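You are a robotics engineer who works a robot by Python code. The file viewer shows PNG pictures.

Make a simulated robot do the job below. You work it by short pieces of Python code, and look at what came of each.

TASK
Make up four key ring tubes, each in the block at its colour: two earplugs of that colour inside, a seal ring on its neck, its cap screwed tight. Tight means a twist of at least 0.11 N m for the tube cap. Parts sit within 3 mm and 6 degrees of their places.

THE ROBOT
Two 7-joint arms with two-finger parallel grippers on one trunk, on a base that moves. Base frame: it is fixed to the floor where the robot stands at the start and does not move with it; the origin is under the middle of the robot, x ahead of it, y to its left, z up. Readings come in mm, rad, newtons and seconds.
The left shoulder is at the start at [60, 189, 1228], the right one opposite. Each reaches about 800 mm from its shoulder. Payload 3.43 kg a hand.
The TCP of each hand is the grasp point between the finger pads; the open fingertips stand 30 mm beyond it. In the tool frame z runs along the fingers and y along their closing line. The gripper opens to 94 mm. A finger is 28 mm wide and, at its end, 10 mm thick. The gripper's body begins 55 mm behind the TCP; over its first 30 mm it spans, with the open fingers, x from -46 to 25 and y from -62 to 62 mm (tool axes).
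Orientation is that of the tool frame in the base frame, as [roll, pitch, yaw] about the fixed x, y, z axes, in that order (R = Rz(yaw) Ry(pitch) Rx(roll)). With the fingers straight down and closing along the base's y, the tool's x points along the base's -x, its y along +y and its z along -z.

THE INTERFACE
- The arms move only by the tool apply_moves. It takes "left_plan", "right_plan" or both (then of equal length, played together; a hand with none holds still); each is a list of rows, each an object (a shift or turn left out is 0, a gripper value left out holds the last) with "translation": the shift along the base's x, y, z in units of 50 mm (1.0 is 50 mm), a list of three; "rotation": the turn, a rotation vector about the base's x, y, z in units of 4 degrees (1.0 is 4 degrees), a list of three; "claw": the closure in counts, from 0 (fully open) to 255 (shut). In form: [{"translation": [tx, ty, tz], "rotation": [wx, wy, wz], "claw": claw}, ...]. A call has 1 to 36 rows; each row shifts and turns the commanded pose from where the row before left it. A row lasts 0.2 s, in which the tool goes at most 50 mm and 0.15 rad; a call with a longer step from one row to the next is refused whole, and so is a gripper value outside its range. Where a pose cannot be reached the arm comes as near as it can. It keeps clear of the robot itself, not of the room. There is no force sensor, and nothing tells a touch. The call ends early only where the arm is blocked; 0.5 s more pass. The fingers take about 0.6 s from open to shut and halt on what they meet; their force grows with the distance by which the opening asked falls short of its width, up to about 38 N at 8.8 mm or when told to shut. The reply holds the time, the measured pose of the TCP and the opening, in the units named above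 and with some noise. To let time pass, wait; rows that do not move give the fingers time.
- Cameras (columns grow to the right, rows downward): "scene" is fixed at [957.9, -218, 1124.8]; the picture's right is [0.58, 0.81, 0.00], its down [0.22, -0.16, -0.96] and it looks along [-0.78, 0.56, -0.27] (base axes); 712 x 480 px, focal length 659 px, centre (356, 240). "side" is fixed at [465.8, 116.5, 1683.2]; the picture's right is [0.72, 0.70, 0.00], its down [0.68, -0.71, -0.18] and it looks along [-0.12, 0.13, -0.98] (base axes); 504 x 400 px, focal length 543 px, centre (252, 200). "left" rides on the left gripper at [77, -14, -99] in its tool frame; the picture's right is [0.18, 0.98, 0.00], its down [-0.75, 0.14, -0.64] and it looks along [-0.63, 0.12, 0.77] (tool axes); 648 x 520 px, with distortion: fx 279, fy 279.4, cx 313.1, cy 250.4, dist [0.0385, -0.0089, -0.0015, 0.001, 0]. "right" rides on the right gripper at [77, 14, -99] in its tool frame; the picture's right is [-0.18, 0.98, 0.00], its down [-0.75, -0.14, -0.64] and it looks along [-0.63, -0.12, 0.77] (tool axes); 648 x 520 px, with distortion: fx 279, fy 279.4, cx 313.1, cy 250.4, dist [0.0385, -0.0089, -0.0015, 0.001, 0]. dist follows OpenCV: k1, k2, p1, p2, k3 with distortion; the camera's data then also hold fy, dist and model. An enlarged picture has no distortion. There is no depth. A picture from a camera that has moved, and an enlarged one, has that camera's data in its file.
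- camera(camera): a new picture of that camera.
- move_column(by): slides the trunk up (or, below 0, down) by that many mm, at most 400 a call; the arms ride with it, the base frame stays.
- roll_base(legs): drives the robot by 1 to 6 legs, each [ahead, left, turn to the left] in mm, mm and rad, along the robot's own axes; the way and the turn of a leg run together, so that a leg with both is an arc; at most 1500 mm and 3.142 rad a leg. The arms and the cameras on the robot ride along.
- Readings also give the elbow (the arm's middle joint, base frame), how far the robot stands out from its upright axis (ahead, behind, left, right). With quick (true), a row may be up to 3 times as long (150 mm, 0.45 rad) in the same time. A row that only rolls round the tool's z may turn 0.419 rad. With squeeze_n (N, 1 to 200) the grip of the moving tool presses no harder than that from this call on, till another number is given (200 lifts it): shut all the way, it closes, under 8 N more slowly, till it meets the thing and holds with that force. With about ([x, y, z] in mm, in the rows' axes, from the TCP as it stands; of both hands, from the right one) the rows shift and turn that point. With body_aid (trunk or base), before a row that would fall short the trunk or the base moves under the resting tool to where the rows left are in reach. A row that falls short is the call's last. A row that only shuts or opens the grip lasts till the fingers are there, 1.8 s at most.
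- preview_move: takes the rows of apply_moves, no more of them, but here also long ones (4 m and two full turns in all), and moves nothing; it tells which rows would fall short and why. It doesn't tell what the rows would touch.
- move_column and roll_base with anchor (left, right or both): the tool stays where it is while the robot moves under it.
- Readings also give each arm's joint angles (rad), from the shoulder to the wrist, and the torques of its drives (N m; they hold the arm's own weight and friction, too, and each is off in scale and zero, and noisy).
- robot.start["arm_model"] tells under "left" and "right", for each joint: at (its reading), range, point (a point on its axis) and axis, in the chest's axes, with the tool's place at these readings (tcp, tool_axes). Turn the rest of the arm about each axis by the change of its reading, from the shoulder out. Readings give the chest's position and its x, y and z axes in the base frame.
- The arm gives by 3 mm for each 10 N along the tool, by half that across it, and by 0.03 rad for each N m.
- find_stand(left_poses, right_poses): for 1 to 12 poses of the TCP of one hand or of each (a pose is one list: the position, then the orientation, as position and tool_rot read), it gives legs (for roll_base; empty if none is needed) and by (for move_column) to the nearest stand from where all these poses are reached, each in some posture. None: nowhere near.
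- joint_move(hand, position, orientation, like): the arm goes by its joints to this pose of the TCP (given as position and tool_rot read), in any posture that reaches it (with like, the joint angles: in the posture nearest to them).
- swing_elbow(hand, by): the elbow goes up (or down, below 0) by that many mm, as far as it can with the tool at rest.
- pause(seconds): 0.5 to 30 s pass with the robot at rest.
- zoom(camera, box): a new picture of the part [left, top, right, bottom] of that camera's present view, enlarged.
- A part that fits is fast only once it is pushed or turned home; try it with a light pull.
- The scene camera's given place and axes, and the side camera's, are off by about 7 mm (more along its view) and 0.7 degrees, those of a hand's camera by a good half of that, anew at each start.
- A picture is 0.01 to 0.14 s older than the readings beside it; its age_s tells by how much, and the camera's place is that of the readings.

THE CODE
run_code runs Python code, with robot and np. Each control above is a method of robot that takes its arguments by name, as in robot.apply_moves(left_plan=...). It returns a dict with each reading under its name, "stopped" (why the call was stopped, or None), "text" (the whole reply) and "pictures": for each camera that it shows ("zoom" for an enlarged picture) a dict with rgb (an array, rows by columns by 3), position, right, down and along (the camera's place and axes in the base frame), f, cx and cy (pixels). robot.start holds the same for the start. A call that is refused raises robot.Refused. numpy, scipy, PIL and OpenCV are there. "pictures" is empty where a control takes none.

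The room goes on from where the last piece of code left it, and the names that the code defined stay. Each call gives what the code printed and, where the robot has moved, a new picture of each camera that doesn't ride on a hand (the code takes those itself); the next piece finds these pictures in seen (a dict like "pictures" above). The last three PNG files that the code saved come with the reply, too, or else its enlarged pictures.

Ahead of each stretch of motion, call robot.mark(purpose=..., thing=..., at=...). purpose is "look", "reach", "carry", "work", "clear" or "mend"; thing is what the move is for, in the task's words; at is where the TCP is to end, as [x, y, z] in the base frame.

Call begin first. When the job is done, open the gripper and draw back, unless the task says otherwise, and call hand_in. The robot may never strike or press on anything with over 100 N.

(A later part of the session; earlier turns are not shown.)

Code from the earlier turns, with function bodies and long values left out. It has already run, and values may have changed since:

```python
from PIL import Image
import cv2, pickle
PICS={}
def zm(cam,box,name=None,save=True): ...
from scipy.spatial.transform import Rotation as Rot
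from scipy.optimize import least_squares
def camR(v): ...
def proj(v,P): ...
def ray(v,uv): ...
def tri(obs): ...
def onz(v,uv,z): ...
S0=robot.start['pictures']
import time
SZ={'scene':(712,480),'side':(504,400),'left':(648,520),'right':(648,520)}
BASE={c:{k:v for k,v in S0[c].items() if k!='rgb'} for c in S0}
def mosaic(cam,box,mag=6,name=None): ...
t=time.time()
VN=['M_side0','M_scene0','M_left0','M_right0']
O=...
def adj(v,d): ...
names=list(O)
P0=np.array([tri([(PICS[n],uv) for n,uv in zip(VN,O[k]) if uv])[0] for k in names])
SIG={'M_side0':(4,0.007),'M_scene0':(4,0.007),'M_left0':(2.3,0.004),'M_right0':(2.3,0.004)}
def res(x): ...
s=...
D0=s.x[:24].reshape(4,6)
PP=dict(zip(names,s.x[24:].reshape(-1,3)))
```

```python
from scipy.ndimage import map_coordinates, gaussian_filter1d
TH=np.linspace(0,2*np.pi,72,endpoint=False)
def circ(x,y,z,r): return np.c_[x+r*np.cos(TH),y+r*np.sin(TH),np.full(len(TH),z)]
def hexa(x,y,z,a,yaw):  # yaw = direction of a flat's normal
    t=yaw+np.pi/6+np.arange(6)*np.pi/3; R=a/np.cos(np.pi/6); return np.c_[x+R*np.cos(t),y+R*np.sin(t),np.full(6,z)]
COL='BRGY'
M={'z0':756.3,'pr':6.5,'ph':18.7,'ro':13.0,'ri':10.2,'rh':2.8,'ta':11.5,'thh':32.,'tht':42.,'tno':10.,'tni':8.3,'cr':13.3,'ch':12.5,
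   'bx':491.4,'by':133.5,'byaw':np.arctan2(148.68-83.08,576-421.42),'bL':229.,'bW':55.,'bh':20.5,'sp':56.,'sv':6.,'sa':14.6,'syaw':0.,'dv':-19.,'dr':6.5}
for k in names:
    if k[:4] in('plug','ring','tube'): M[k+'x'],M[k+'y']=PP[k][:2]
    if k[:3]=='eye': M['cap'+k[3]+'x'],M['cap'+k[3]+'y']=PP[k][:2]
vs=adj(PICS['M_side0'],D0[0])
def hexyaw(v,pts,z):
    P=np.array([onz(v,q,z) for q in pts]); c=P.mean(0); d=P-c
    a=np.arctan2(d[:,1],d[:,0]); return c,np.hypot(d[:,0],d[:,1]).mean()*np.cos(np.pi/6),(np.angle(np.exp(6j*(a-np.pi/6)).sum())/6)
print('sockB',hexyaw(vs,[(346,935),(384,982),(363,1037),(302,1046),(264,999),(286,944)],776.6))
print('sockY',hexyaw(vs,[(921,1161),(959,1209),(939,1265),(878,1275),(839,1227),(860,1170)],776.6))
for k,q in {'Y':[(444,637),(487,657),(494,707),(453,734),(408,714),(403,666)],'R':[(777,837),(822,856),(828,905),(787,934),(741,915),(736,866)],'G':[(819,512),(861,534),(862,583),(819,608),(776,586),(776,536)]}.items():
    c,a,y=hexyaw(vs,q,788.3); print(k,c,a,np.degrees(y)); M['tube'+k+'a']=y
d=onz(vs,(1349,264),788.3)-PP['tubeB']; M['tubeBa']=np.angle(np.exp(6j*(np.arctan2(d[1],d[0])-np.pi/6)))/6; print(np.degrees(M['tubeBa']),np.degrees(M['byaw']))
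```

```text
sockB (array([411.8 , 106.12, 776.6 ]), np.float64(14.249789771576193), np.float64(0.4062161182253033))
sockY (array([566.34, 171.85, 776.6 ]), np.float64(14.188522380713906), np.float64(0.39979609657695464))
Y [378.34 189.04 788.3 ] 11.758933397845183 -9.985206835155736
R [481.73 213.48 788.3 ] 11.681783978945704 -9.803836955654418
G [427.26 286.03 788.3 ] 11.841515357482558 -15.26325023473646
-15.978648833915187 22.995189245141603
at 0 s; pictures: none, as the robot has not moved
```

```python
def bpt(m,u,v):
    c,s=np.cos(m['byaw']),np.sin(m['byaw']); return m['bx']+c*u-s*v, m['by']+s*u+c*v
def sock(m,c): return bpt(m,(COL.index(c)-1.5)*m['sp']+m.get('su',0),m['sv'])
def shapes(m,keys=None):
    z0=m['z0']; out={}
    want=lambda k: keys is None or k in keys
    for i,c in enumerate(COL):
        if want('dot'+c): out['dot'+c]=('hull',circ(*bpt(m,(i-1.5)*m['sp']+m.get('su',0),m['dv']),z0+m['bh']+m.get('dz',0.2),m['dr']))
        if want('sock'+c): out['sock'+c]=('poly',hexa(*sock(m,c),z0+m['bh'],m['sa'],m['byaw']+m['syaw']))
        k='tube'+c; x,y,a=m[k+'x'],m[k+'y'],m[k+'a']; zb=z0+m.get(k+'z',0)
        if want(k): out[k]=('poly',np.r_[hexa(x,y,zb,m['ta'],a),hexa(x,y,zb+m['thh'],m['ta'],a)])
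        if want('neck'+c): out['neck'+c]=('hull',circ(x,y,zb+m['tht'],m['tni']))
        if want('nout'+c): out['nout'+c]=('hull',np.r_[circ(x,y,zb+m['tht']-0.3,m['tno']),circ(x,y,zb+m['thh']+0.1,m['tno'])])
        k='cap'+c; x,y=m[k+'x'],m[k+'y']; zb=z0+m.get(k+'z',0)
        if want(k): out[k]=('hull',np.r_[circ(x,y,zb,m['cr']),circ(x,y,zb+m['ch']-2,m['cr']),circ(x,y,zb+m['ch'],m.get('cr2',12.5))])
        for j in '12':
            k='plug'+c+j; x,y=m[k+'x'],m[k+'y']; zb=z0+m.get(k+'z',0); b=1.0
            if want(k): out[k]=('hull',np.r_[circ(x,y,zb,m['pr']-b),circ(x,y,zb+b*.3,m['pr']-b*.3),circ(x,y,zb+b,m['pr']),circ(x,y,zb+m['ph']-b,m['pr']),circ(x,y,zb+m['ph']-b*.3,m['pr']-b*.3),circ(x,y,zb+m['ph'],m['pr']-b)])
        k='ring%d'%(i+1); x,y=m[k+'x'],m[k+'y']; zb=z0+m.get(k+'z',0)
        if want(k): out[k]=('hull',np.r_[circ(x,y,zb,m['ro']),circ(x,y,zb+m['rh'],m['ro'])])
        if want(k+'i'): out[k+'i']=('inner',np.r_[circ(x,y,zb,m['ri']),circ(x,y,zb+m['rh'],m['ri'])])
    if want('block'): out['block']=('poly',np.array([[*bpt(m,u*m['bL']/2,v*m['bW']/2),z0+m['bh']] for u,v in((1,1),(-1,1),(-1,-1),(1,-1))]))
    return out
def supp(kind,uv,N):
    d=N@uv.T
    if kind=='inner': h=d.shape[1]//2; return np.minimum(d[:,:h].max(1),d[:,h:].max(1))
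    return d.max(1)
def outline(kind,uv,step=5):
    if kind=='inner':
        h=len(uv)//2; a,p=cv2.intersectConvexConvex(cv2.convexHull(uv[:h].astype(np.float32)),cv2.convexHull(uv[h:].astype(np.float32)))
        if p is None or a<=0: return np.zeros((0,2)),np.zeros((0,2))
        H=cv2.convexHull(p.astype(np.float32))[:,0].astype(float)
    else: H=cv2.convexHull(uv.astype(np.float32))[:,0].astype(float)
    E=np.roll(H,-1,0)-H; L=np.linalg.norm(E,axis=1); ok=L>1e-6; H,E,L=H[ok],E[ok],L[ok]
    cs=np.r_[0,np.cumsum(L)]; step=max(step,cs[-1]/160); s=np.arange(step/2,cs[-1],step); i=np.searchsorted(cs,s)-1
    f=(s-cs[i]); P=H[i]+E[i]*(f/L[i])[:,None]; N=np.c_[E[i,1],-E[i,0]]/L[i][:,None]
    N*=np.sign(((P-H.mean(0))*N).sum(1))[:,None]
    if kind=='poly':
        k=(f>0.1*L[i].clip(0,60)+1)&(L[i]-f>0.1*L[i].clip(0,60)+1); P,N=P[k],N[k]
    return P,N
def prep(v):
    if 'lab' not in v:
        im=v['rgb'].astype(np.float32)/255.; lab=cv2.cvtColor(im,cv2.COLOR_RGB2Lab); lab[...,1:]*=1.5
        v['lab']=cv2.GaussianBlur(lab,(0,0),0.8)
    return v['lab']
def edges(v,P,N,w,thr=1.5):
    lab=prep(v); H,W=lab.shape[:2]; t=np.arange(-w-2,w+2.01,0.5); T=np.c_[-N[:,1],N[:,0]]
    if len(P)==0: return P,N
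    prof=0
    for o in(-1.5,0,1.5):
        Q=P[:,None]+N[:,None]*t[None,:,None]+T[:,None]*o
        prof=prof+cv2.remap(lab,(Q[...,0]-0.5).astype(np.float32),(Q[...,1]-0.5).astype(np.float32),cv2.INTER_LINEAR)/3
    g=np.linalg.norm(gaussian_filter1d(prof,1.5,axis=1,order=1),axis=2)*2
    gw=g*np.exp(-0.5*(t/(1.2*w))**2)[None]; gw[:,:4]=0; gw[:,-4:]=0
    j=gw.argmax(1); r=np.arange(len(P)); a,b,c=g[r,j-1],g[r,j],g[r,j+1]
    den=a-2*b+c; off=np.where(den<-1e-6,0.5*(a-c)/np.minimum(den,-1e-6),0).clip(-1,1)
    Q=P+N*(t[j]+0.5*off)[:,None]
    ok=(b>thr)&(b>=a)&(b>=c)&(P[:,0]>w+20)&(P[:,0]<W-w-20)&(P[:,1]>w+20)&(P[:,1]<H-w-20)
    if 'mask' in v: ok&=~v['mask'][P[:,1].astype(int).clip(0,H-1),P[:,0].astype(int).clip(0,W-1)]
    return Q[ok],N[ok]
def collect(v,sh,w):
    out={}
    for k,(kind,X) in sh.items():
        if ((X-v['position'])@v['along']).min()<20: continue
        P,N=outline(kind,proj(v,X)); Q,N=edges(v,P,N,w)
        if len(Q)>=8: out[k]=(N,(Q*N).sum(1),Q)
    return out
def eres(v,sh,E): return np.concatenate([E[k][1]-supp(sh[k][0],proj(v,sh[k][1]),E[k][0]) for k in E]) if E else np.zeros(0)
def draw(v,sh,E=None,fn='ov.png',crop=None,sc=1):
    im=v['rgb'].copy()
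    for k,(kind,X) in sh.items():
        if ((X-v['position'])@v['along']).min()<20: continue
        P,N=outline(kind,proj(v,X),step=3)
        for q in P:
            if abs(q).max()<1e4: cv2.circle(im,(int(round((q[0]-.5)*4)),int(round((q[1]-.5)*4))),4,(0,255,255),-1,cv2.LINE_AA,2)
    if crop: im=im[crop[1]:crop[3],crop[0]:crop[2]]
    if sc!=1: im=cv2.resize(im,None,fx=sc,fy=sc,interpolation=cv2.INTER_AREA if sc<1 else cv2.INTER_CUBIC)
    Image.fromarray(im).save(fn)
def polymask(v,polys):
    m=np.zeros(v['rgb'].shape[:2],np.uint8)
    for q in polys: cv2.fillPoly(m,[np.array(q,np.int32)],1)
    v['mask']=m>0
polymask(PICS['M_left0'],[[(760,860),(910,860),(915,1383),(280,1383),(570,1010),(660,1010)]])
polymask(PICS['M_right0'],[[(320,720),(450,715),(540,850),(620,850),(690,959),(320,959)]])
M['sa']=14.2; M['ta']=11.8; M['su']=0.; M['sv']=np.dot([411.8-M['bx'],106.12-M['by']],[-np.sin(M['byaw']),np.cos(M['byaw'])]); M['dv']=M['sv']-25; M['cr2']=12.5
for n in VN: prep(PICS[n])
def joint_fit(M,D,free,ws):
    M=dict(M); D=D.copy()
    for w in ws:
        sh=shapes(M); Es=[collect(adj(PICS[n],D[j]),sh,w) for j,n in enumerate(VN)]
        def res(x):
            d=x[:24].reshape(4,6); m=dict(M); m.update(zip(free,x[24:])); sh=shapes(m); r=[]
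            for j,n in enumerate(VN):
                r+=[eres(adj(PICS[n],d[j]),sh,Es[j])/0.6,d[j,:3]/SIG[n][0],d[j,3:]/SIG[n][1]]
            return np.concatenate(r)
        s=least_squares(res,np.r_[D.ravel(),[M[k] for k in free]],loss='cauchy',x_scale='jac',max_nfev=12)
        D=s.x[:24].reshape(4,6); M.update(zip(free,s.x[24:])); print(w,len(s.fun),np.median(abs(s.fun))*0.6)
    return M,D
t=time.time()
free=[k for k in M if k not in('syaw',)]
M1,D1=joint_fit(M,D0,free,[6,3])
print(time.time()-t); print({k:round(float(v),3) for k,v in M1.items()})
for n,d in zip(VN,D1): print(n,d[:3],np.degrees(d[3:]))
draw(adj(PICS['M_scene0'],D1[1]),shapes(M1),fn='ov1.png',sc=0.9)
draw(adj(PICS['M_left0'],D1[2]),shapes(M1),fn='ov2.png',sc=0.9)
```

```text
6 6632 0.41519937656300954
3 6085 0.25322169944729467
10.405398607254028
{'z0': 756.366, 'pr': 6.612, 'ph': 18.909, 'ro': 13.41, 'ri': 10.248, 'rh': 2.351, 'ta': 11.884, 'thh': 31.585, 'tht': 41.716, 'tno': 9.694, 'tni': 8.301, 'cr': 13.05, 'ch': 13.252, 'bx': 491.421, 'by': 133.533, 'byaw': 0.402, 'bL': 229.473, 'bW': 55.152, 'bh': 19.929, 'sp': 55.94, 'sv': 5.897, 'sa': 13.73, 'syaw': 0.0, 'dv': -18.96, 'dr': 6.466, 'ring1x': 269.112, 'ring1y': 325.339, 'ring2x': 326.172, 'ring2y': 302.057, 'ring3x': 357.138, 'ring3y': 383.059, 'ring4x': 304.793, 'ring4y': 235.268, 'plugY1x': 371.039, 'plugY1y': 55.632, 'plugR1x': 314.352, 'plugR1y': 338.168, 'plugB1x': 406.68, 'plugB1y': 404.779, 'plugR2x': 453.256, 'plugR2y': 336.628, 'plugY2x': 510.115, 'plugY2y': 348.807, 'plugB2x': 541.585, 'plugB2y': 378.875, 'plugG1x': 570.039, 'plugG1y': 313.295, 'plugG2x': 551.207, 'plugG2y': 247.969, 'tubeYx': 378.131, 'tubeYy': 189.027, 'tubeRx': 481.663, 'tubeRy': 213.089, 'tubeGx': 427.02, 'tubeGy': 285.734, 'tubeBx': 485.802, 'tubeBy': 442.221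, 'capYx': 342.417, 'capYy': 144.344, 'capGx': 385.941, 'capGy': 253.883, 'capRx': 379.414, 'capRy': 337.346, 'capBx': 437.637, 'capBy': 371.093, 'tubeYa': -0.166, 'tubeRa': -0.194, 'tubeGa': -0.29, 'tubeBa': -0.236, 'su': -0.239, 'cr2': 12.426}
M_side0 [-0.02 -1.33 -3.31] [0.01 0.18 0.29]
M_scene0 [ 2.32 -3.31  2.87] [ 0.3  -0.66  0.37]
M_left0 [-0.69 -0.81  1.54] [-0.06 -0.17  0.05]
M_right0 [ 0.35  6.56 -3.66] [-0.48  0.21 -0.28]
at 0 s; pictures: ov1.png, ov2.png
```

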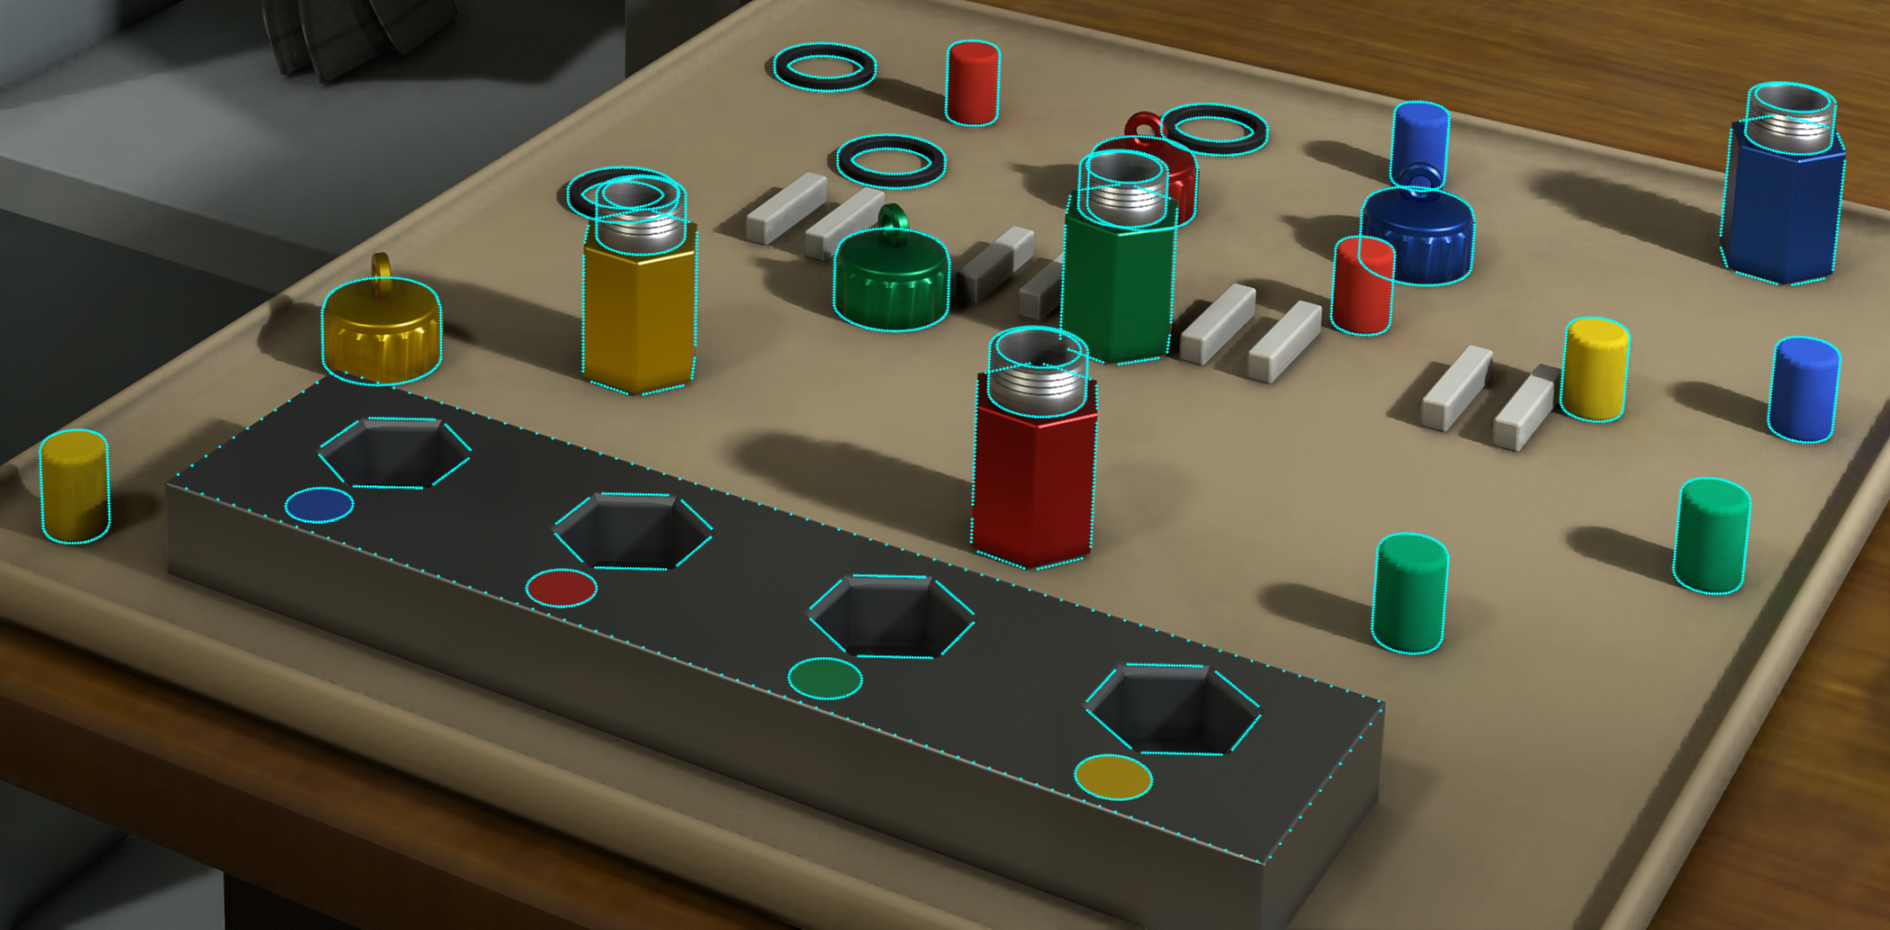

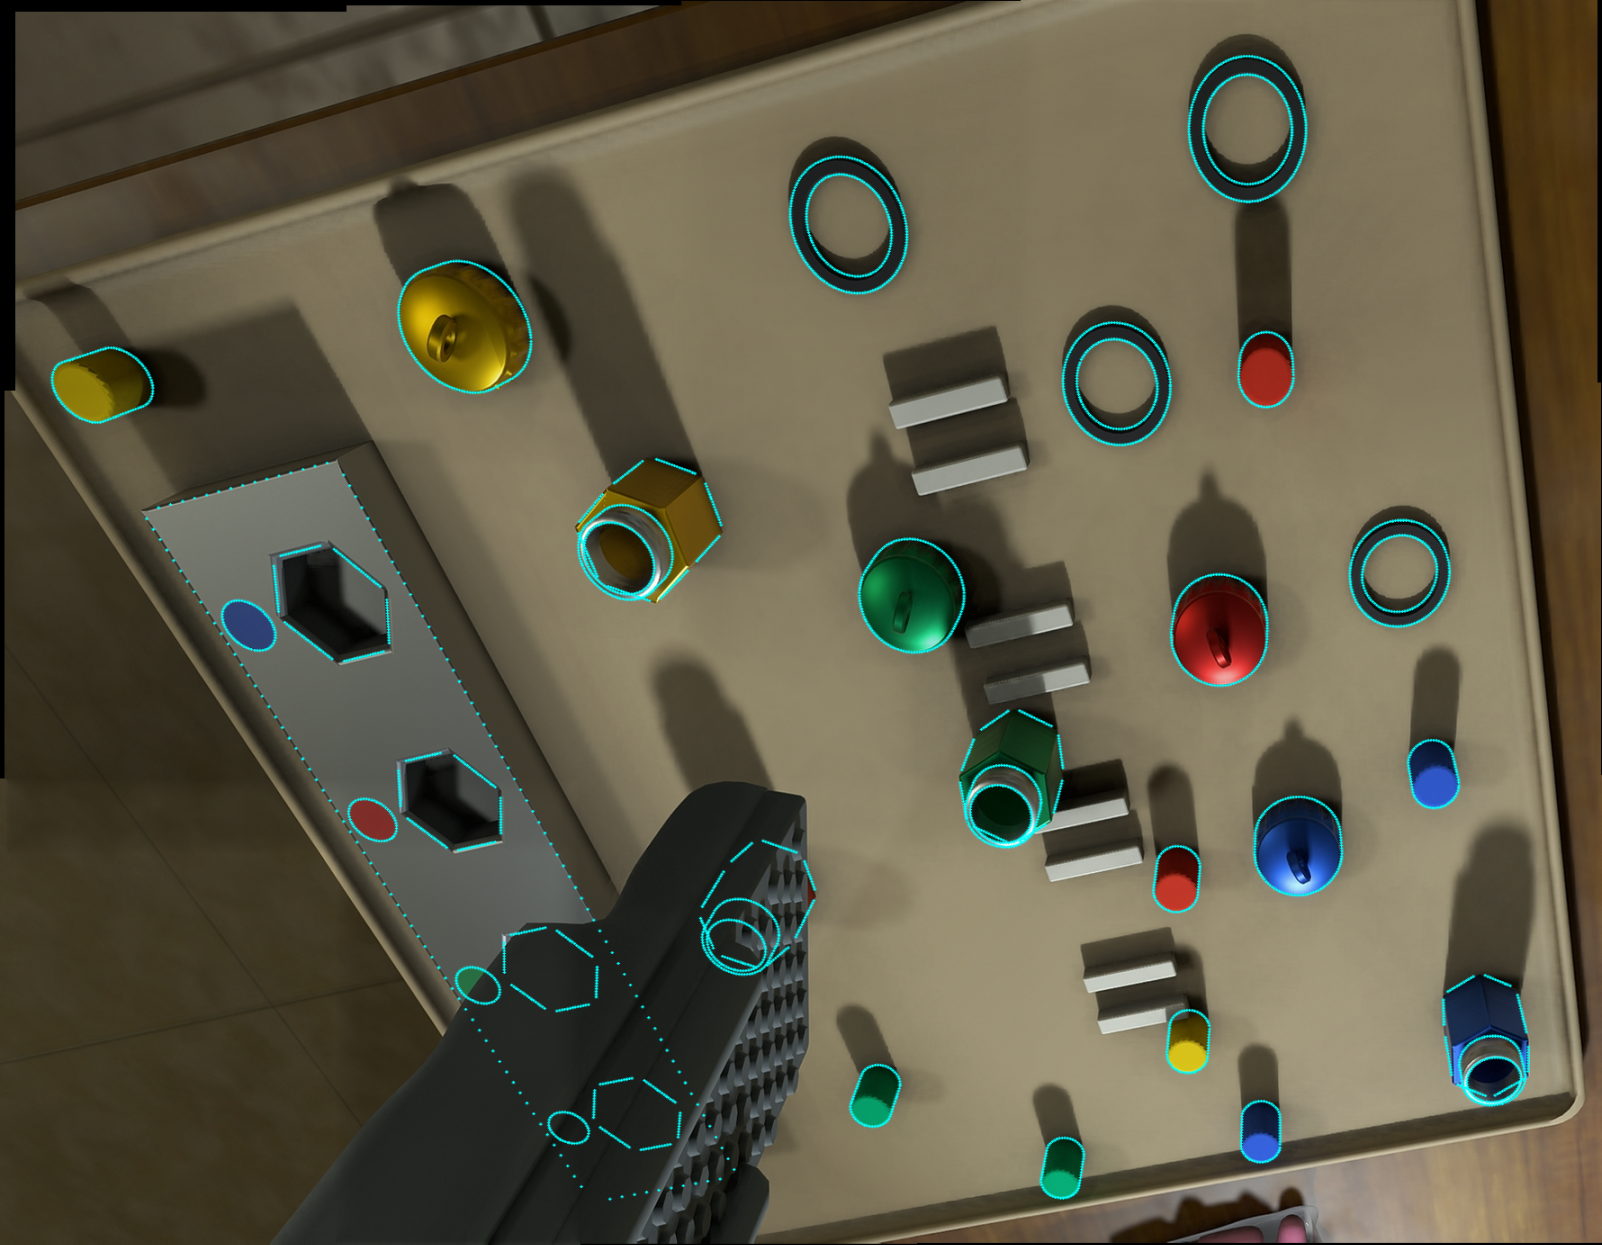

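```python
M=M1; DS={'side':D1[0],'scene':D1[1]}
a=mosaic('scene',[368,25,487,120],6,'M_fing_scene')
b=mosaic('left',[140,150,480,320],4,'M_fing_left')
c=mosaic('scene',[95,15,260,130],5,'M_fing_sceneR')
for k in('M_fing_scene','M_fing_left','M_fing_sceneR'):
    im=(255*(PICS[k]['rgb']/255.)**0.6).astype(np.uint8); Image.fromarray(im).save(k+'.png'); print(k,im.shape,PICS[k]['cx'],PICS[k]['cy'],PICS[k]['f'])
```

```text
M_fing_scene (572, 715, 3) -72.00200745190479 1290.7212227207053 3956.3999999999996
M_fing_left (678, 1350, 3) 687.4288777698356 399.1198070222461 1116.0
M_fing_sceneR (576, 828, 3) 1306.0 1125.0 3297.0
at 0 s; pictures: M_fing_scene.png, M_fing_left.png, M_fing_sceneR.png
```

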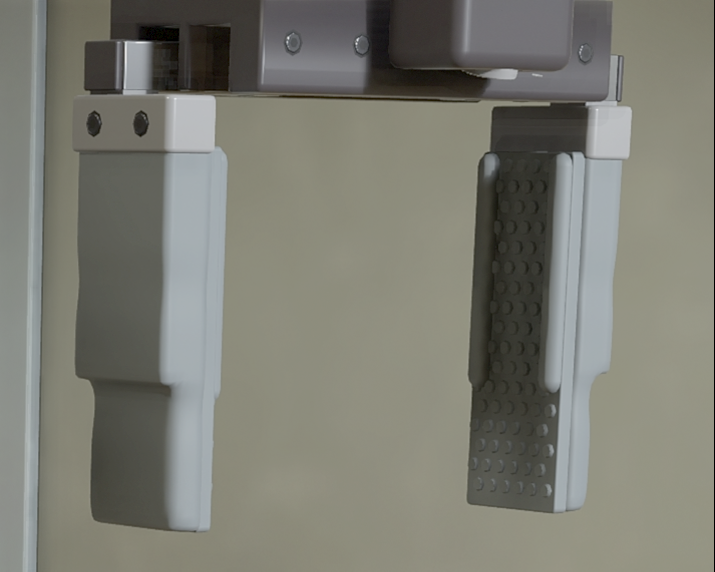

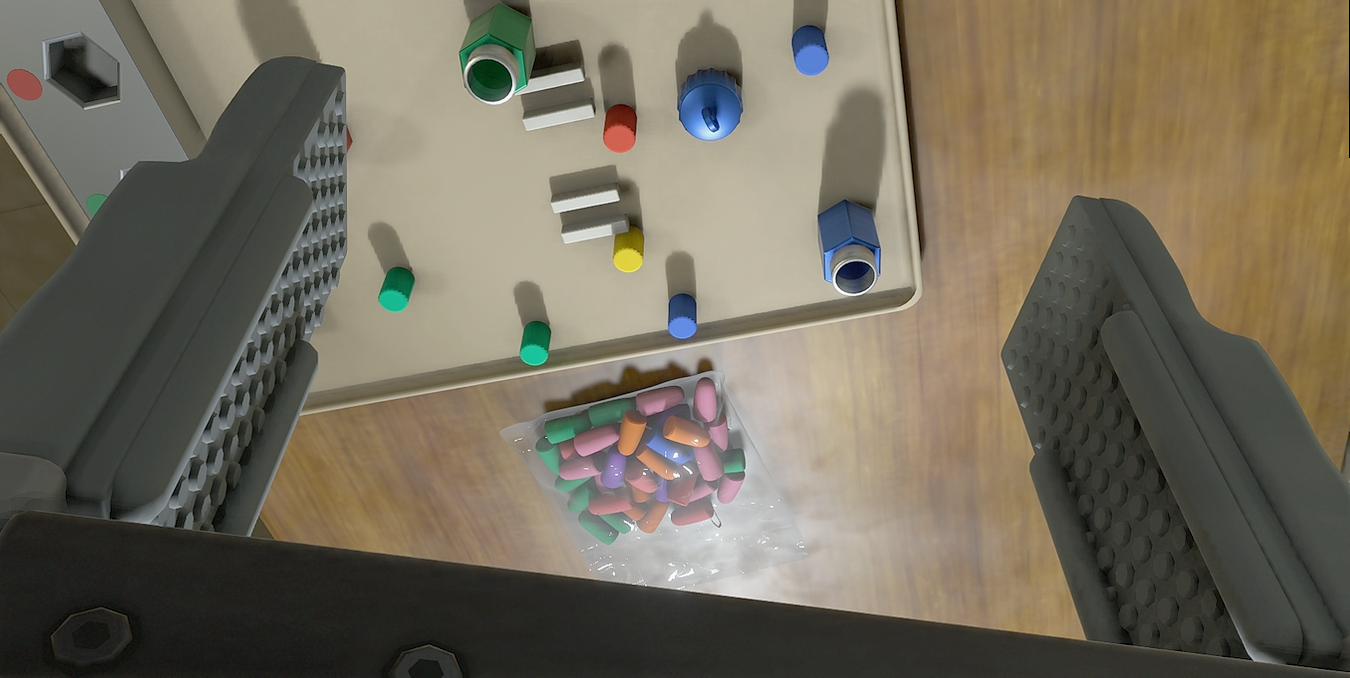

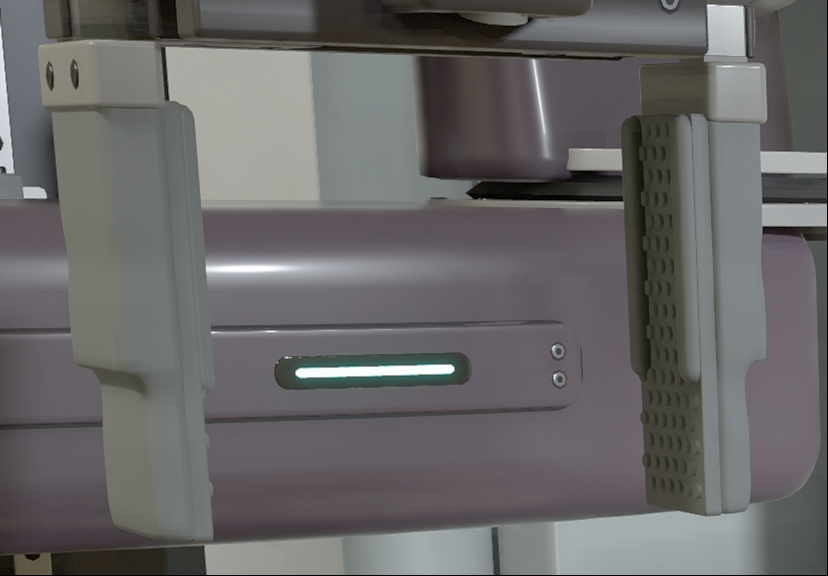

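```python
fs=adj(PICS['M_fing_scene'],D1[1]); fl=adj(PICS['M_fing_left'],D1[2])
for nm,a,b in [('+y,toolx+',(468,504),(1077,196)),('+y,toolx-',(553,513),(1002,352)),('-y,toolx-',(210,529),(346,255))]:
    print(nm,tri([(fs,a),(fl,b)]))
print(onz(fl,(344,68),1058.5))
Rl=Rot.from_euler('xyz',robot.start['left_tool_rot']).as_matrix(); pl=np.array(robot.start['left_position'])
for sx in(1,-1):
    for sy in(1,-1):
        X=pl+Rl@np.array([14*sx,47*sy,30]); print(sx,sy,X,proj(fs,X),proj(fl,X))
print(robot.preview_move(left_plan=[{'translation':[5.4,-3.4,-6.05]}])['text'])
print(robot.preview_move(left_plan=[{'translation':[3.4,2,-6.05]}])['text'])
```

```text
+y,toolx+ (array([ 305.48,  390.73, 1056.52]), [np.float64(0.3241757131676017), np.float64(0.3241757131673879)])
+y,toolx- (array([ 332.41,  390.51, 1056.52]), [np.float64(0.3754919764899517), np.float64(0.37549197648975646)])
-y,toolx- (array([ 332.62,  294.86, 1057.28]), [np.float64(0.36787885194303654), np.float64(0.367878851943089)])
[ 304.2  294.9 1058.5]
1 1 [ 303.71  389.09 1058.33] [[456.13 496.19]] [[1075.67  191.31]]
1 -1 [ 303.65  295.09 1058.38] [[120.72 512.97]] [[345.8   63.61]]
-1 1 [ 331.71  389.07 1058.22] [[544.9  506.12]] [[998.24 356.15]]
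-1 -1 [ 331.65  295.07 1058.27] [[206.14 524.01]] [[347.77 255.31]]
every row is in reach
every row is in reach
at 0 s; pictures: scene, side
```

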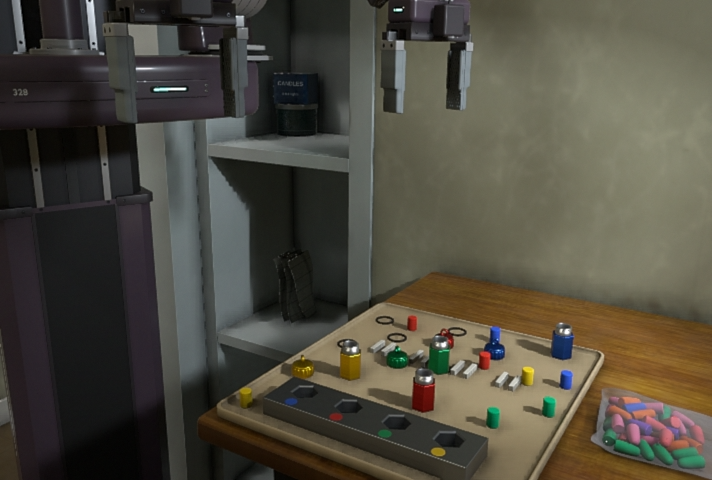

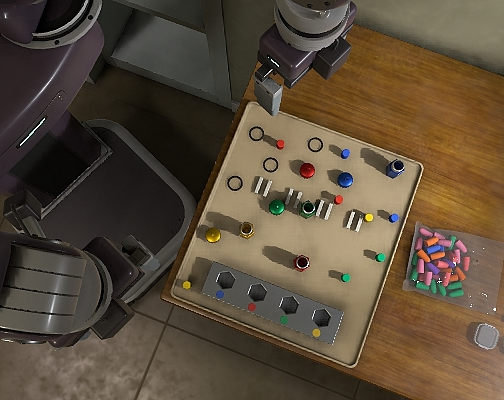

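```python
vl=adj(PICS['M_left0'],D1[2]); vr=adj(PICS['M_right0'],D1[3]); vs=adj(PICS['M_side0'],D1[0]); vc=adj(PICS['M_scene0'],D1[1])
def cropdraw(v,curves,c,half,sc=3,gam=0.5):
    q=proj(v,c)[0]; x0,y0=int(q[0]-half),int(q[1]-half)
    pad=cv2.copyMakeBorder(v['rgb'],1000,1000,1000,1000,cv2.BORDER_CONSTANT)
    im=pad[y0+1000:y0+1000+2*half,x0+1000:x0+1000+2*half]
    im=cv2.resize((255*(im/255.)**gam).astype(np.uint8),None,fx=sc,fy=sc,interpolation=cv2.INTER_CUBIC)
    for X,col in curves:
        for u in (proj(v,X)-[x0,y0])*sc: cv2.circle(im,(int(round(u[0]-.5)),int(round(u[1]-.5))),2,col,-1)
    return im
x,y=sock(M,'B'); zt=M['z0']+M['bh']
cur=[(hexa(x,y,zt,14.2,M['byaw']),(255,0,0)),(hexa(x,y,zt-2,12.7,M['byaw']),(0,255,0)),(hexa(x,y,zt-14,12.7,M['byaw']),(255,255,0)),(hexa(x,y,zt-18,12.7,M['byaw']),(0,255,255))]
x2,y2=sock(M,'Y')
cur2=[(X+[x2-x,y2-y,0],c) for X,c in cur]
im=np.vstack([np.hstack([cropdraw(vl,cur,[x,y,zt],90),cropdraw(vr,cur,[x,y,zt],90)]),np.hstack([cropdraw(vs,cur2,[x2,y2,zt],90),cropdraw(vc,cur2,[x2,y2,zt],135,sc=2)])])
Image.fromarray(im).save('sock.png')
s0=adj(S0['scene'],D1[1]); d0=adj(S0['side'],D1[0])
for z in (760,900,1100): print('shelf edge',onz(d0,(229,110),z),onz(d0,(222,50),z))
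o,d=ray(s0,(372,200)); print([o+d*t for t in(900,1000,1100,1200)])
print('rim',tri([(vs,(1,1062)),(vl,(14,330))]))
```

```text
shelf edge [203.93 322.08 760.  ] [114.54 394.21 760.  ]
shelf edge [243.78 290.59 900.  ] [167.99 351.74 900.  ]
shelf edge [ 300.71  245.61 1100.  ] [ 244.36  291.07 1100.  ]
[array([257.74, 307.02, 934.29]), array([179.69, 365.72, 912.81]), array([101.63, 424.42, 891.32]), array([ 23.58, 483.12, 869.83])]
rim (array([359.19,  28.55, 749.51]), [np.float64(0.351493718944636), np.float64(0.3514937189446144)])
at 0 s; pictures: sock.png
```

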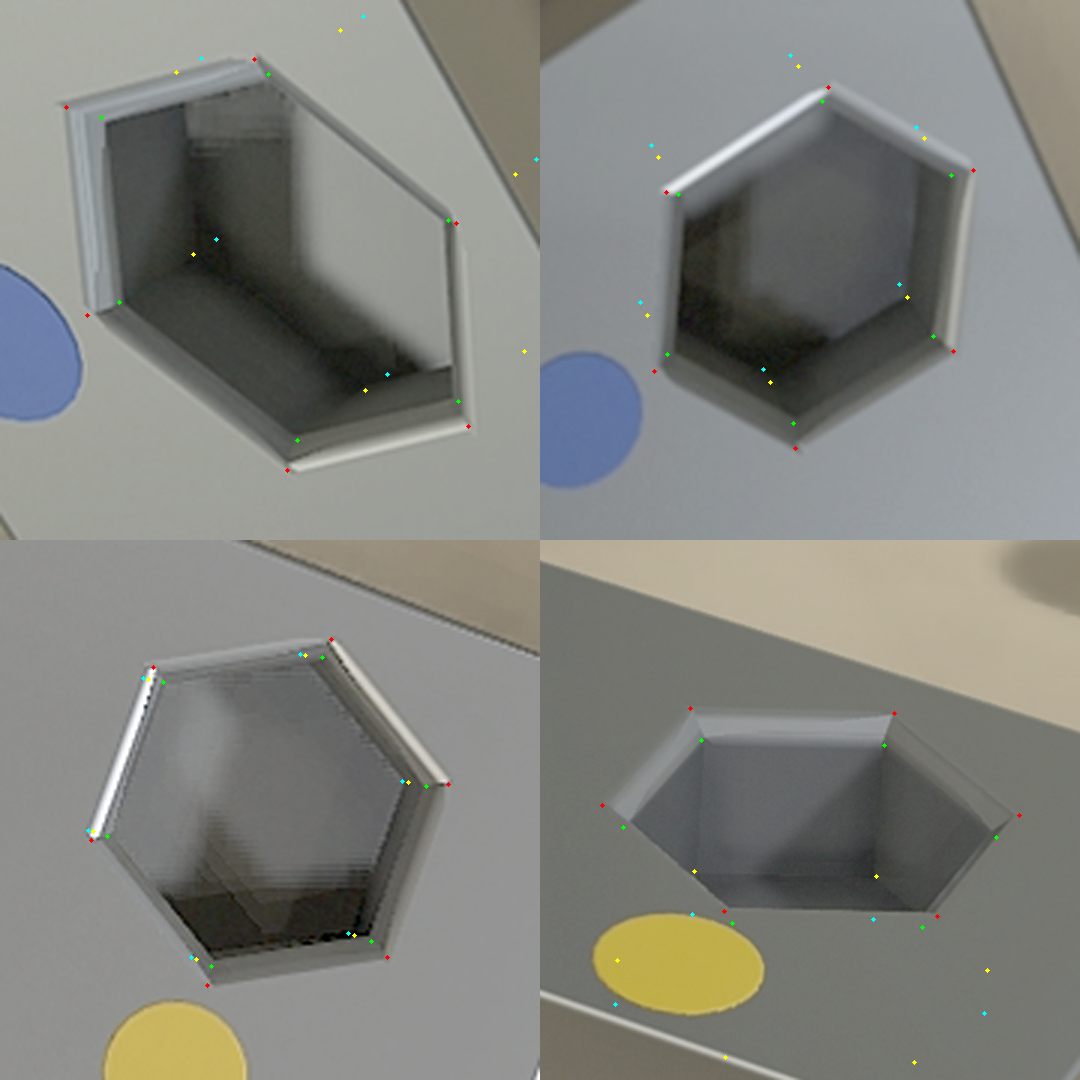

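```python
z0=M['z0']
bars=[[(532,372),(550,377),(513,471),(496,465)],[(583,391),(601,397),(565,490),(547,484)],[(714,439),(731,444),(696,540),(679,534)],[(765,459),(783,464),(748,558),(730,553)],[(896,508),(915,514),(880,610),(862,604)],[(949,529),(967,534),(932,630),(915,624)],[(1082,578),(1099,584),(1066,681),(1048,675)],[(1135,599),(1152,604),(1119,702),(1101,696)]]
print('bar top',tri([(vs,(1048,675)),(vc,(1579,445))]))
BARS=[np.array([onz(vs,q,z0+6)[:2] for q in b]) for b in bars]
RIM=[np.array([onz(vs,q,z0+4)[:2] for q in b]) for b in [[(440,10),(25,1030)],[(660,0),(1443,292)],[(1415,520),(1112,1420)],[(30,1085),(870,1420)]]]
def dens(P,closed=True):
    Q=[]
    for a,b in zip(P,np.roll(P,-1,0)) if closed else zip(P[:-1],P[1:]):
        Q.append(np.linspace(a,b,int(np.linalg.norm(b-a)/1.5)+2))
    return np.vstack(Q)
def obstacles(m,gone=()):
    ob={}
    for i,b in enumerate(BARS): ob['bar%d'%i]=(dens(b),6.5)
    for i,b in enumerate(RIM): ob['rim%d'%i]=(dens(b,False),9)
    ob['block']=(dens(shapes(m,['block'])['block'][1][:,:2]),20)
    for k in m:
        if k.endswith('x') and k[:-1] not in gone and k[:3] in('plu','rin','tub','cap'):
            n=k[:-1]; r,h={'plu':(6.7,19),'rin':(13.4,3),'tub':(13.8,42),'cap':(13.3,14)}[k[:3]]
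            ob[n]=(circ(m[n+'x'],m[n+'y'],0,r)[:,:2],h+m.get(n+'z',0))
            if k[:3]=='cap': ob[n+'e']=(circ(m[n+'x'],m[n+'y'],0,6)[:,:2],25)
    return ob
def clearance(m,n,psi,opening,tip,gone=()):
    ob=obstacles(m,tuple(gone)+(n,)); a=np.radians(90+psi); ey=np.array([np.cos(a),np.sin(a)]); ex=np.array([ey[1],-ey[0]]); best=(99,'')
    for k,(P,h) in ob.items():
        if h+1.5<tip: continue
        d=P-[m[n+'x'],m[n+'y']]; th=11 if h-tip<22 else 17
        dx=np.maximum(abs(d@ex)-14,0); dy=np.maximum(abs(d@ey)-opening/2-th,0); c=np.hypot(dx,dy).min()
        if c<best[0]: best=(round(c,1),k)
    return best
tubes=['tube'+c for c in COL]; plugs=['plug'+c+j for c in COL for j in '12']; rings=['ring%d'%i for i in(1,2,3,4)]; caps=['cap'+c for c in COL]
for n in tubes:
    a=np.degrees(M[n+'a']); print(n,[(round(p,1),clearance(M,n,p,38,18)) for p in (a-30,a+30)])
for n in plugs: print(n,[(p,*clearance(M,n,p,28,10,tubes)) for p in(-37,-20,0,23)])
for n in rings: print(n,[(p,*clearance(M,n,p,38,0,tubes+plugs)) for p in(-67,-37,-20,0,23)])
for n in caps: print(n,[(p,*clearance(M,n,p,38,3,tubes+plugs+rings)) for p in(90,113,143,160,175)])
```

```text
bar top (array([494.85, 311.95, 762.69]), [np.float64(0.3278365858920736), np.float64(0.32783658589199804)])
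tubeB [(np.float64(-43.5), (np.float64(47.9), 'plugB1')), (np.float64(16.5), (np.float64(44.6), 'plugB2'))]
tubeR [(np.float64(-41.1), (np.float64(23.8), 'block')), (np.float64(18.9), (np.float64(18.5), 'block'))]
tubeG [(np.float64(-46.6), (np.float64(15.7), 'capGe')), (np.float64(13.4), (np.float64(20.2), 'plugR2'))]
tubeY [(np.float64(-39.5), (np.float64(21.2), 'capYe')), (np.float64(20.5), (np.float64(26.3), 'capGe'))]
plugB1 [(-37, np.float64(3.4), 'rim1'), (-20, np.float64(0.5), 'rim1'), (0, np.float64(0.0), 'rim1'), (23, np.float64(3.0), 'rim1')]
plugB2 [(-37, np.float64(0.0), 'rim2'), (-20, np.float64(0.0), 'rim2'), (0, np.float64(0.0), 'rim2'), (23, np.float64(0.4), 'rim2')]
plugR1 [(-37, np.float64(27.5), 'capR'), (-20, np.float64(25.7), 'rim1'), (0, np.float64(25.0), 'rim1'), (23, np.float64(28.5), 'rim1')]
plugR2 [(-37, np.float64(5.9), 'capB'), (-20, np.float64(0.0), 'capB'), (0, np.float64(0.0), 'capB'), (23, np.float64(0.0), 'capB')]
plugG1 [(-37, np.float64(0.0), 'rim2'), (-20, np.float64(0.0), 'rim2'), (0, np.float64(0.0), 'rim2'), (23, np.float64(0.3), 'rim2')]
plugG2 [(-37, np.float64(29.0), 'rim2'), (-20, np.float64(26.5), 'block'), (0, np.float64(25.9), 'block'), (23, np.float64(29.3), 'block')]
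plugY1 [(-37, np.float64(0.0), 'rim0'), (-20, np.float64(0.0), 'rim0'), (0, np.float64(0.0), 'rim0'), (23, np.float64(0.0), 'rim3')]
plugY2 [(-37, np.float64(11.3), 'plugB2'), (-20, np.float64(8.3), 'plugB2'), (0, np.float64(11.5), 'plugB2'), (23, np.float64(20.0), 'plugB2')]
ring1 [(-67, np.float64(0.0), 'rim0'), (-37, np.float64(0.0), 'rim0'), (-20, np.float64(0.0), 'rim0'), (0, np.float64(5.3), 'rim0'), (23, np.float64(15.9), 'rim0')]
ring2 [(-67, np.float64(13.2), 'bar0'), (-37, np.float64(5.7), 'bar0'), (-20, np.float64(0.0), 'bar0'), (0, np.float64(0.0), 'bar0'), (23, np.float64(0.0), 'bar0')]
ring3 [(-67, np.float64(14.7), 'rim1'), (-37, np.float64(1.8), 'rim1'), (-20, np.float64(0.0), 'rim1'), (0, np.float64(0.0), 'rim1'), (23, np.float64(0.0), 'rim1')]
ring4 [(-67, np.float64(0.0), 'rim0'), (-37, np.float64(0.0), 'rim0'), (-20, np.float64(0.0), 'rim0'), (0, np.float64(2.7), 'rim0'), (23, np.float64(13.2), 'rim0')]
capB [(90, np.float64(21.1), 'capR'), (113, np.float64(23.5), 'capR'), (143, np.float64(19.7), 'bar4'), (160, np.float64(15.7), 'bar5'), (175, np.float64(14.1), 'bar5')]
capR [(90, np.float64(19.2), 'bar3'), (113, np.float64(23.5), 'capB'), (143, np.float64(12.1), 'bar2'), (160, np.float64(6.9), 'bar2'), (175, np.float64(6.2), 'bar3')]
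capG [(90, np.float64(0.0), 'bar1'), (113, np.float64(0.0), 'bar1'), (143, np.float64(0.0), 'bar2'), (160, np.float64(0.0), 'bar2'), (175, np.float64(0.0), 'bar2')]
capY [(90, np.float64(0.0), 'rim0'), (113, np.float64(0.0), 'rim0'), (143, np.float64(0.0), 'rim0'), (160, np.float64(0.0), 'rim0'), (175, np.float64(0.0), 'rim0')]
at 0 s; pictures: none, as the robot has not moved
```

```python
a=adj(mosaic('scene',[500,330,619,410],6),D1[1]); b=adj(mosaic('side',[360,140,444,207],6),D1[0]); c=adj(mosaic('scene',[205,365,324,445],6),D1[1]); d=adj(mosaic('side',[155,250,239,317],6),D1[0])
PICS.update(rimA=a,rimB=b,rimC=c,rimD=d)
def pad(im,h,w): return cv2.copyMakeBorder(im[:h,:w],0,max(0,h-im.shape[0]),0,max(0,w-im.shape[1]),cv2.BORDER_CONSTANT)
Image.fromarray(np.vstack([np.hstack([pad(a['rgb'],480,712),pad(b['rgb'],480,504)]),np.hstack([pad(c['rgb'],480,712),pad(d['rgb'],480,504)])])).save('rim.png')
```

```text
at 0 s; pictures: rim.png
```

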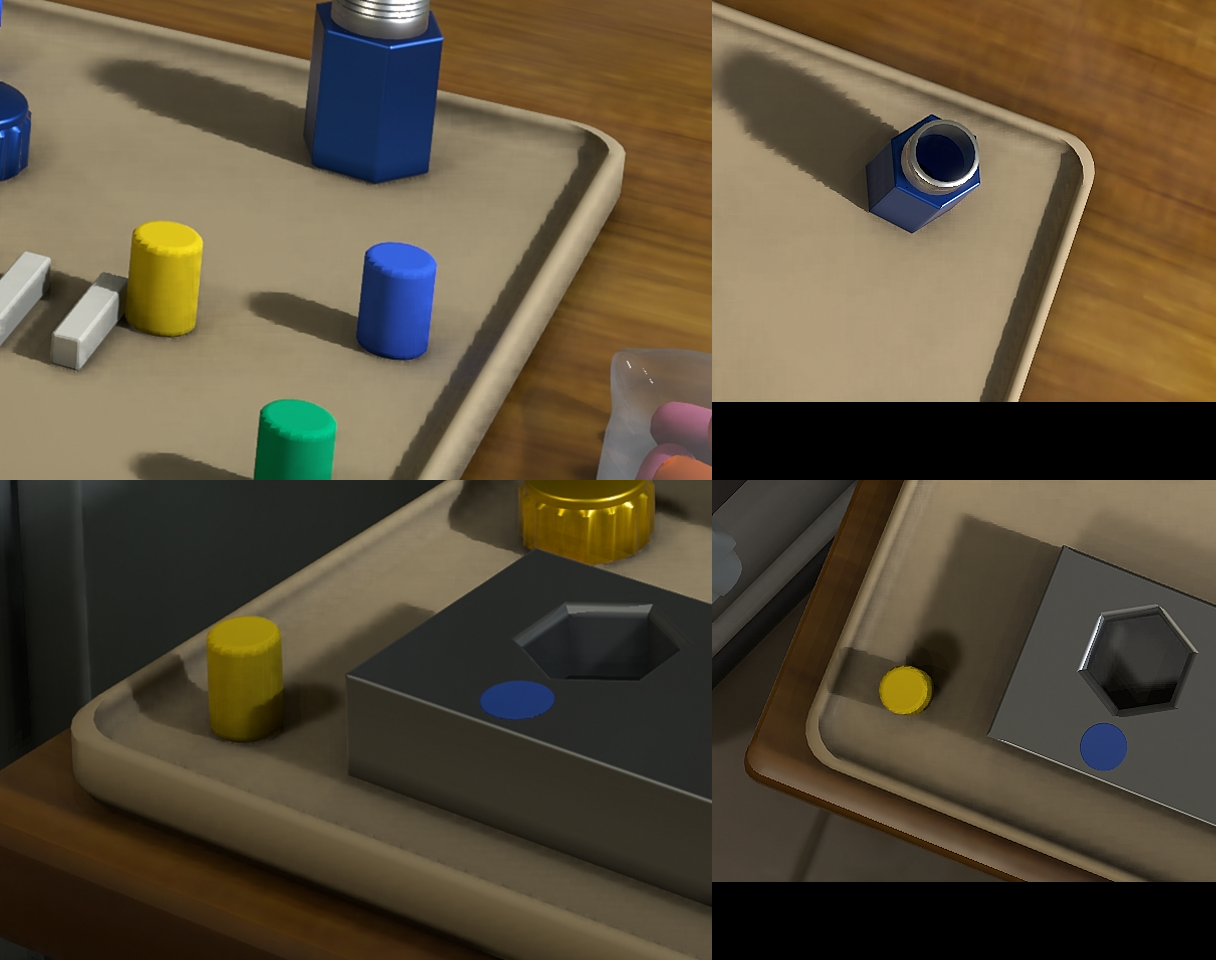

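```python
print('rim',tri([(PICS['rimA'],(596,135)),(PICS['rimB'],(360,148))]),tri([(PICS['rimC'],(97,238)),(PICS['rimD'],(108,255))]))
CMD={'p':np.array(robot.start['left_position'],float),'psi':0.0,'claw':0}
LOG=[]; LAST=[robot.start]
def cl(w): return float(np.clip(round(255*(1-w/94.)),0,255))
def rounded(pts,rad):
    pts=[np.array(q,float) for q in pts]; pts=[q for i,q in enumerate(pts) if i==0 or np.linalg.norm(q-pts[i-1])>1e-6]; out=[pts[0]]
    rads=rad if hasattr(rad,'__len__') else [rad]*len(pts)
    for i in range(1,len(pts)-1):
        a,b,c=pts[i-1:i+2]; la,lc=np.linalg.norm(a-b),np.linalg.norm(c-b)
        ra=min(rads[i-1],la*(1 if i==1 else .5)); rc=min(rads[i-1],lc*(1 if i==len(pts)-2 else .5))
        t=np.linspace(0,1,25)[:,None]; out+=list((1-t)**2*(b+(a-b)*ra/la)+2*t*(1-t)*b+t**2*(b+(c-b)*rc/lc))
    out.append(pts[-1]); P=np.array(out); s=np.r_[0,np.cumsum(np.linalg.norm(np.diff(P,axis=0),axis=1))]
    S=np.linspace(0,s[-1],400); return S,np.c_[[np.interp(S,s,P[:,k]) for k in range(3)]].T
def plan(pts,psi=None,rad=25,vmax=200,acc=300,span=(0,0),claw=None,claw_s=0,wmax=40):
    S,P=rounded([CMD['p']]+list(pts),rad); L=S[-1]; ds=S[1]
    psi=CMD['psi'] if psi is None else psi
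    u=np.clip((S-span[0])/max(L-span[0]-span[1],1e-6),0,1); u=gaussian_filter1d(u,6,mode='nearest'); u=(u-u[0])/(u[-1]-u[0]); A=CMD['psi']+(psi-CMD['psi'])*u
    k=np.linalg.norm(np.gradient(np.gradient(P,ds,axis=0),ds,axis=0),axis=1)
    v=np.minimum(np.minimum(vmax,np.sqrt(acc*1.3/np.maximum(k,1e-6))),wmax/np.maximum(abs(np.gradient(A,ds)),1e-9)); v[0]=v[-1]=0
    for i in range(1,len(v)): v[i]=min(v[i],np.sqrt(v[i-1]**2+2*acc*ds))
    for i in range(len(v)-2,-1,-1): v[i]=min(v[i],np.sqrt(v[i+1]**2+2*acc*0.7*ds))
    T=np.r_[0,np.cumsum(2*ds/(v[1:]+v[:-1]))]; n=max(1,int(np.ceil(T[-1]/0.2))); s=np.interp(np.linspace(0,T[-1],n+1),T,S)
    Q=np.c_[[np.interp(s,S,P[:,j]) for j in range(3)]].T; B=np.interp(s,S,A); rows=[]
    for i in range(n):
        r={'translation':((Q[i+1]-Q[i])/50).tolist(),'rotation':[0,0,float((B[i+1]-B[i])/4)]}
        if claw is not None and s[i]>=claw_s: r['claw']=claw
        rows.append(r)
    return rows
def tool(r):
    R=Rot.from_euler('xyz',r['left_tool_rot']).as_matrix(); return np.array(r['left_position'],float),R
def psi_of(R): return np.degrees(np.arctan2(-R[0,1],R[1,1]))
def run(rows,right=None,quiet=False,**kw):
    for i in range(0,len(rows),36):
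        part=rows[i:i+36]; a=dict(left_plan=part,**kw)
        if right: a['right_plan']=right[i:i+36]
        r=robot.apply_moves(**a)
        for q in part:
            CMD['p']=CMD['p']+50*np.array(q.get('translation',[0,0,0])); CMD['psi']+=4*q.get('rotation',[0,0,0])[2]; CMD['claw']=q.get('claw',CMD['claw'])
        LAST[0]=r; p,R=tool(r); LOG.append((CMD['p'].copy(),CMD['psi'],{k:v for k,v in r.items() if k!='pictures'}))
        if not quiet or r['stopped']: print('t %.1f n%d cmd'%(r['t'],len(part)),CMD['p'],'%.1f'%CMD['psi'],'err',p-CMD['p'],'psi %.1f'%psi_of(R),'tilt',np.degrees(R[:2,2]),'w',r['left_gripper_width'],'tq',r['left_joint torques'],r['stopped'] or '')
        if r['stopped']: print(r['text']); raise RuntimeError('stopped')
    return r
tgt=np.array([M['tubeBx'],M['tubeBy'],z0+41.7+12+30])
robot.mark(purpose='reach',thing='blue tube',at=[M['tubeBx'],M['tubeBy'],z0+48])
r=robot.move_column(by=-100); print(r['text'])
CMD['p']=CMD['p']+[0,0,-100]
rows=plan([tgt+[0,0,35],tgt],psi=np.degrees(M['tubeBa'])+30,rad=40,claw=cl(42),span=(0,10))
n=len(rows); w=np.diff((1-np.cos(np.linspace(0,np.pi,n+1)))/2)
right=[{'translation':(np.array([-50,-200,0])*x/50).tolist()} for x in w]
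r=run(rows,right); print(r['text']); print(r['pictures'].keys())
```

```text
rim (array([512.44, 483.19, 761.09]), [np.float64(0.725860746495228), np.float64(0.7258607464952567)]) (array([362.06,  30.23, 761.79]), [np.float64(0.36567569871095257), np.float64(0.36567569871098643)])
t: 1.8
left_position: [319.2, 341.5, 989.2]
left_tool_rot: [-3.14, -0.004, 3.141]
left_gripper_width: 93.8
left_joint angles: [0.534, 0.017, 0.565, 1.967, 0.0, 0.592, -0.534]
left_joint torques: [-0.74, -6.55, -7.11, -3.19, -0.07, -0.12, -0.01]
left_elbow: [163.2, 246.9, 1402.4]
right_position: [349.5, 10.7, 996.4]
right_tool_rot: [-3.14, -0.002, 3.141]
right_gripper_width: 94.1
right_joint angles: [-0.602, 0.363, 0.133, 2.012, 0.0, 0.635, 0.602]
right_joint torques: [-0.01, -10.08, -7.12, -3.97, 0.01, -0.09, 0.01]
right_elbow: [194.6, -98.3, 1398.0]
trunk travel left (down, up): [-700.0, 290.0]
robot x, y, heading: [-1.6, -1.9, 0.003]
stands out: [405.0, 230.0, 404.0, 279.0]
chest position: [1.8, 1.2, 1128.2]
chest axes: [[1.0, 0.0, -0.0008], [0.0, 1.0, -0.0009], [0.0008, 0.0009, 1.0]]
t 5.0 n11 cmd [485.8  442.22 840.07] 16.5 err [-1.3  -2.32  2.43] psi 16.5 tilt [0.01 0.16] w 42.1 tq [-0.68, -15.67, -9.45, -3.64, 0.04, 0.0, -0.05] 
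t: 5.0
left_position: [484.5, 439.9, 842.5]
left_tool_rot: [3.139, 0.001, -2.853]
left_gripper_width: 42.1
left_joint angles: [0.532, 0.922, 0.398, 1.108, -0.005, 0.71, -0.239]
left_joint torques: [-0.68, -15.67, -9.45, -3.64, 0.04, 0.0, -0.05]
left_elbow: [309.6, 335.6, 1230.7]
right_position: [299.9, -190.6, 995.9]
right_tool_rot: [-3.14, -0.002, 3.141]
right_gripper_width: 94.1
right_joint angles: [0.009, 0.054, 0.234, 2.391, -0.002, 0.463, -0.007]
right_joint torques: [-0.23, -6.1, -5.6, -3.45, -0.04, -0.02, 0.05]
right_elbow: [148.9, -188.2, 1427.5]
left joints allow a turn about the tool's z of: [2.618, -3.142]
right joints allow a turn about the tool's z of: [2.967, -2.967]
trunk travel left (down, up): [-700.0, 290.0]
robot x, y, heading: [-1.6, -1.9, 0.003]
stands out: [540.0, 230.0, 493.0, 254.0]
chest position: [1.3, 0.6, 1128.3]
chest axes: [[1.0, 0.0, -0.0014], [0.0, 1.0, -0.0007], [0.0014, 0.0007, 1.0]]
dict_keys([])
at 5 s; pictures: scene, side
```

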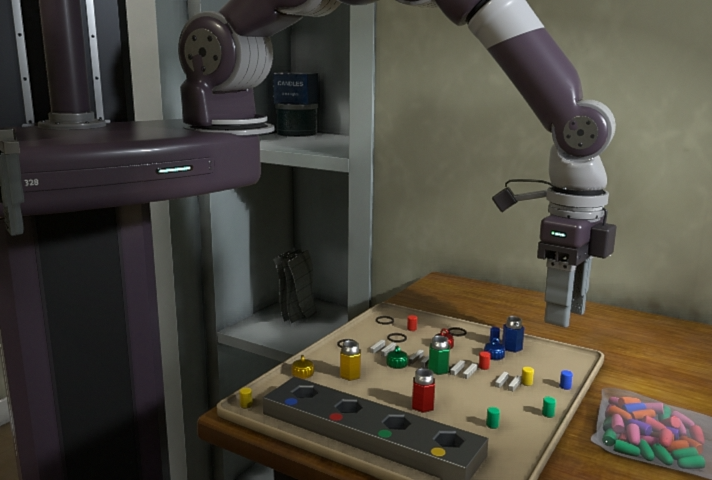

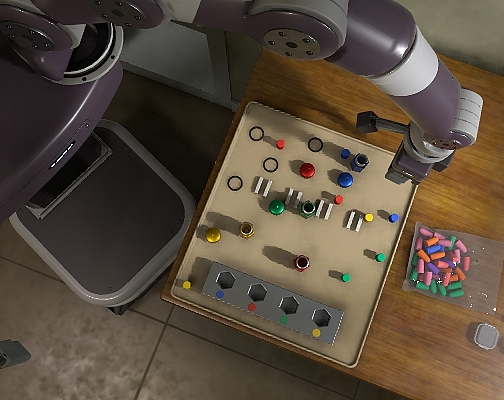

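```python
def fixed(cam,box,mag=6,name=None):
    v=adj(mosaic(cam,box,mag),DS[cam])
    if name: PICS[name]=v
    return v
vs1=fixed('side',[172,115,412,352],6,'side1'); vc1=fixed('scene',[232,300,600,480],6,'scene1')
draw(vs1,shapes(M),fn='ov1.png',sc=0.8); draw(vc1,shapes(M),fn='ov2.png',sc=0.8)
v=robot.camera(camera='left')['pictures']['left']; Image.fromarray(v['rgb']).save('l.png'); print({a:b for a,b in v.items() if a!='rgb'})
```

```text
{'position': array([415.9, 402.9, 938. ]), 'right': array([-0.46,  0.89,  0.  ]), 'down': array([0.69, 0.35, 0.64]), 'along': array([ 0.57,  0.29, -0.77]), 'f': 279.0, 'cx': 313.1, 'cy': 250.4, 'fy': 279.4, 'dist': array([ 0.04, -0.01, -0.  ,  0.  ,  0.  ]), 'model': 'radial', 'age_s': 0.02}
at 5 s; pictures: ov1.png, ov2.png, l.png
```

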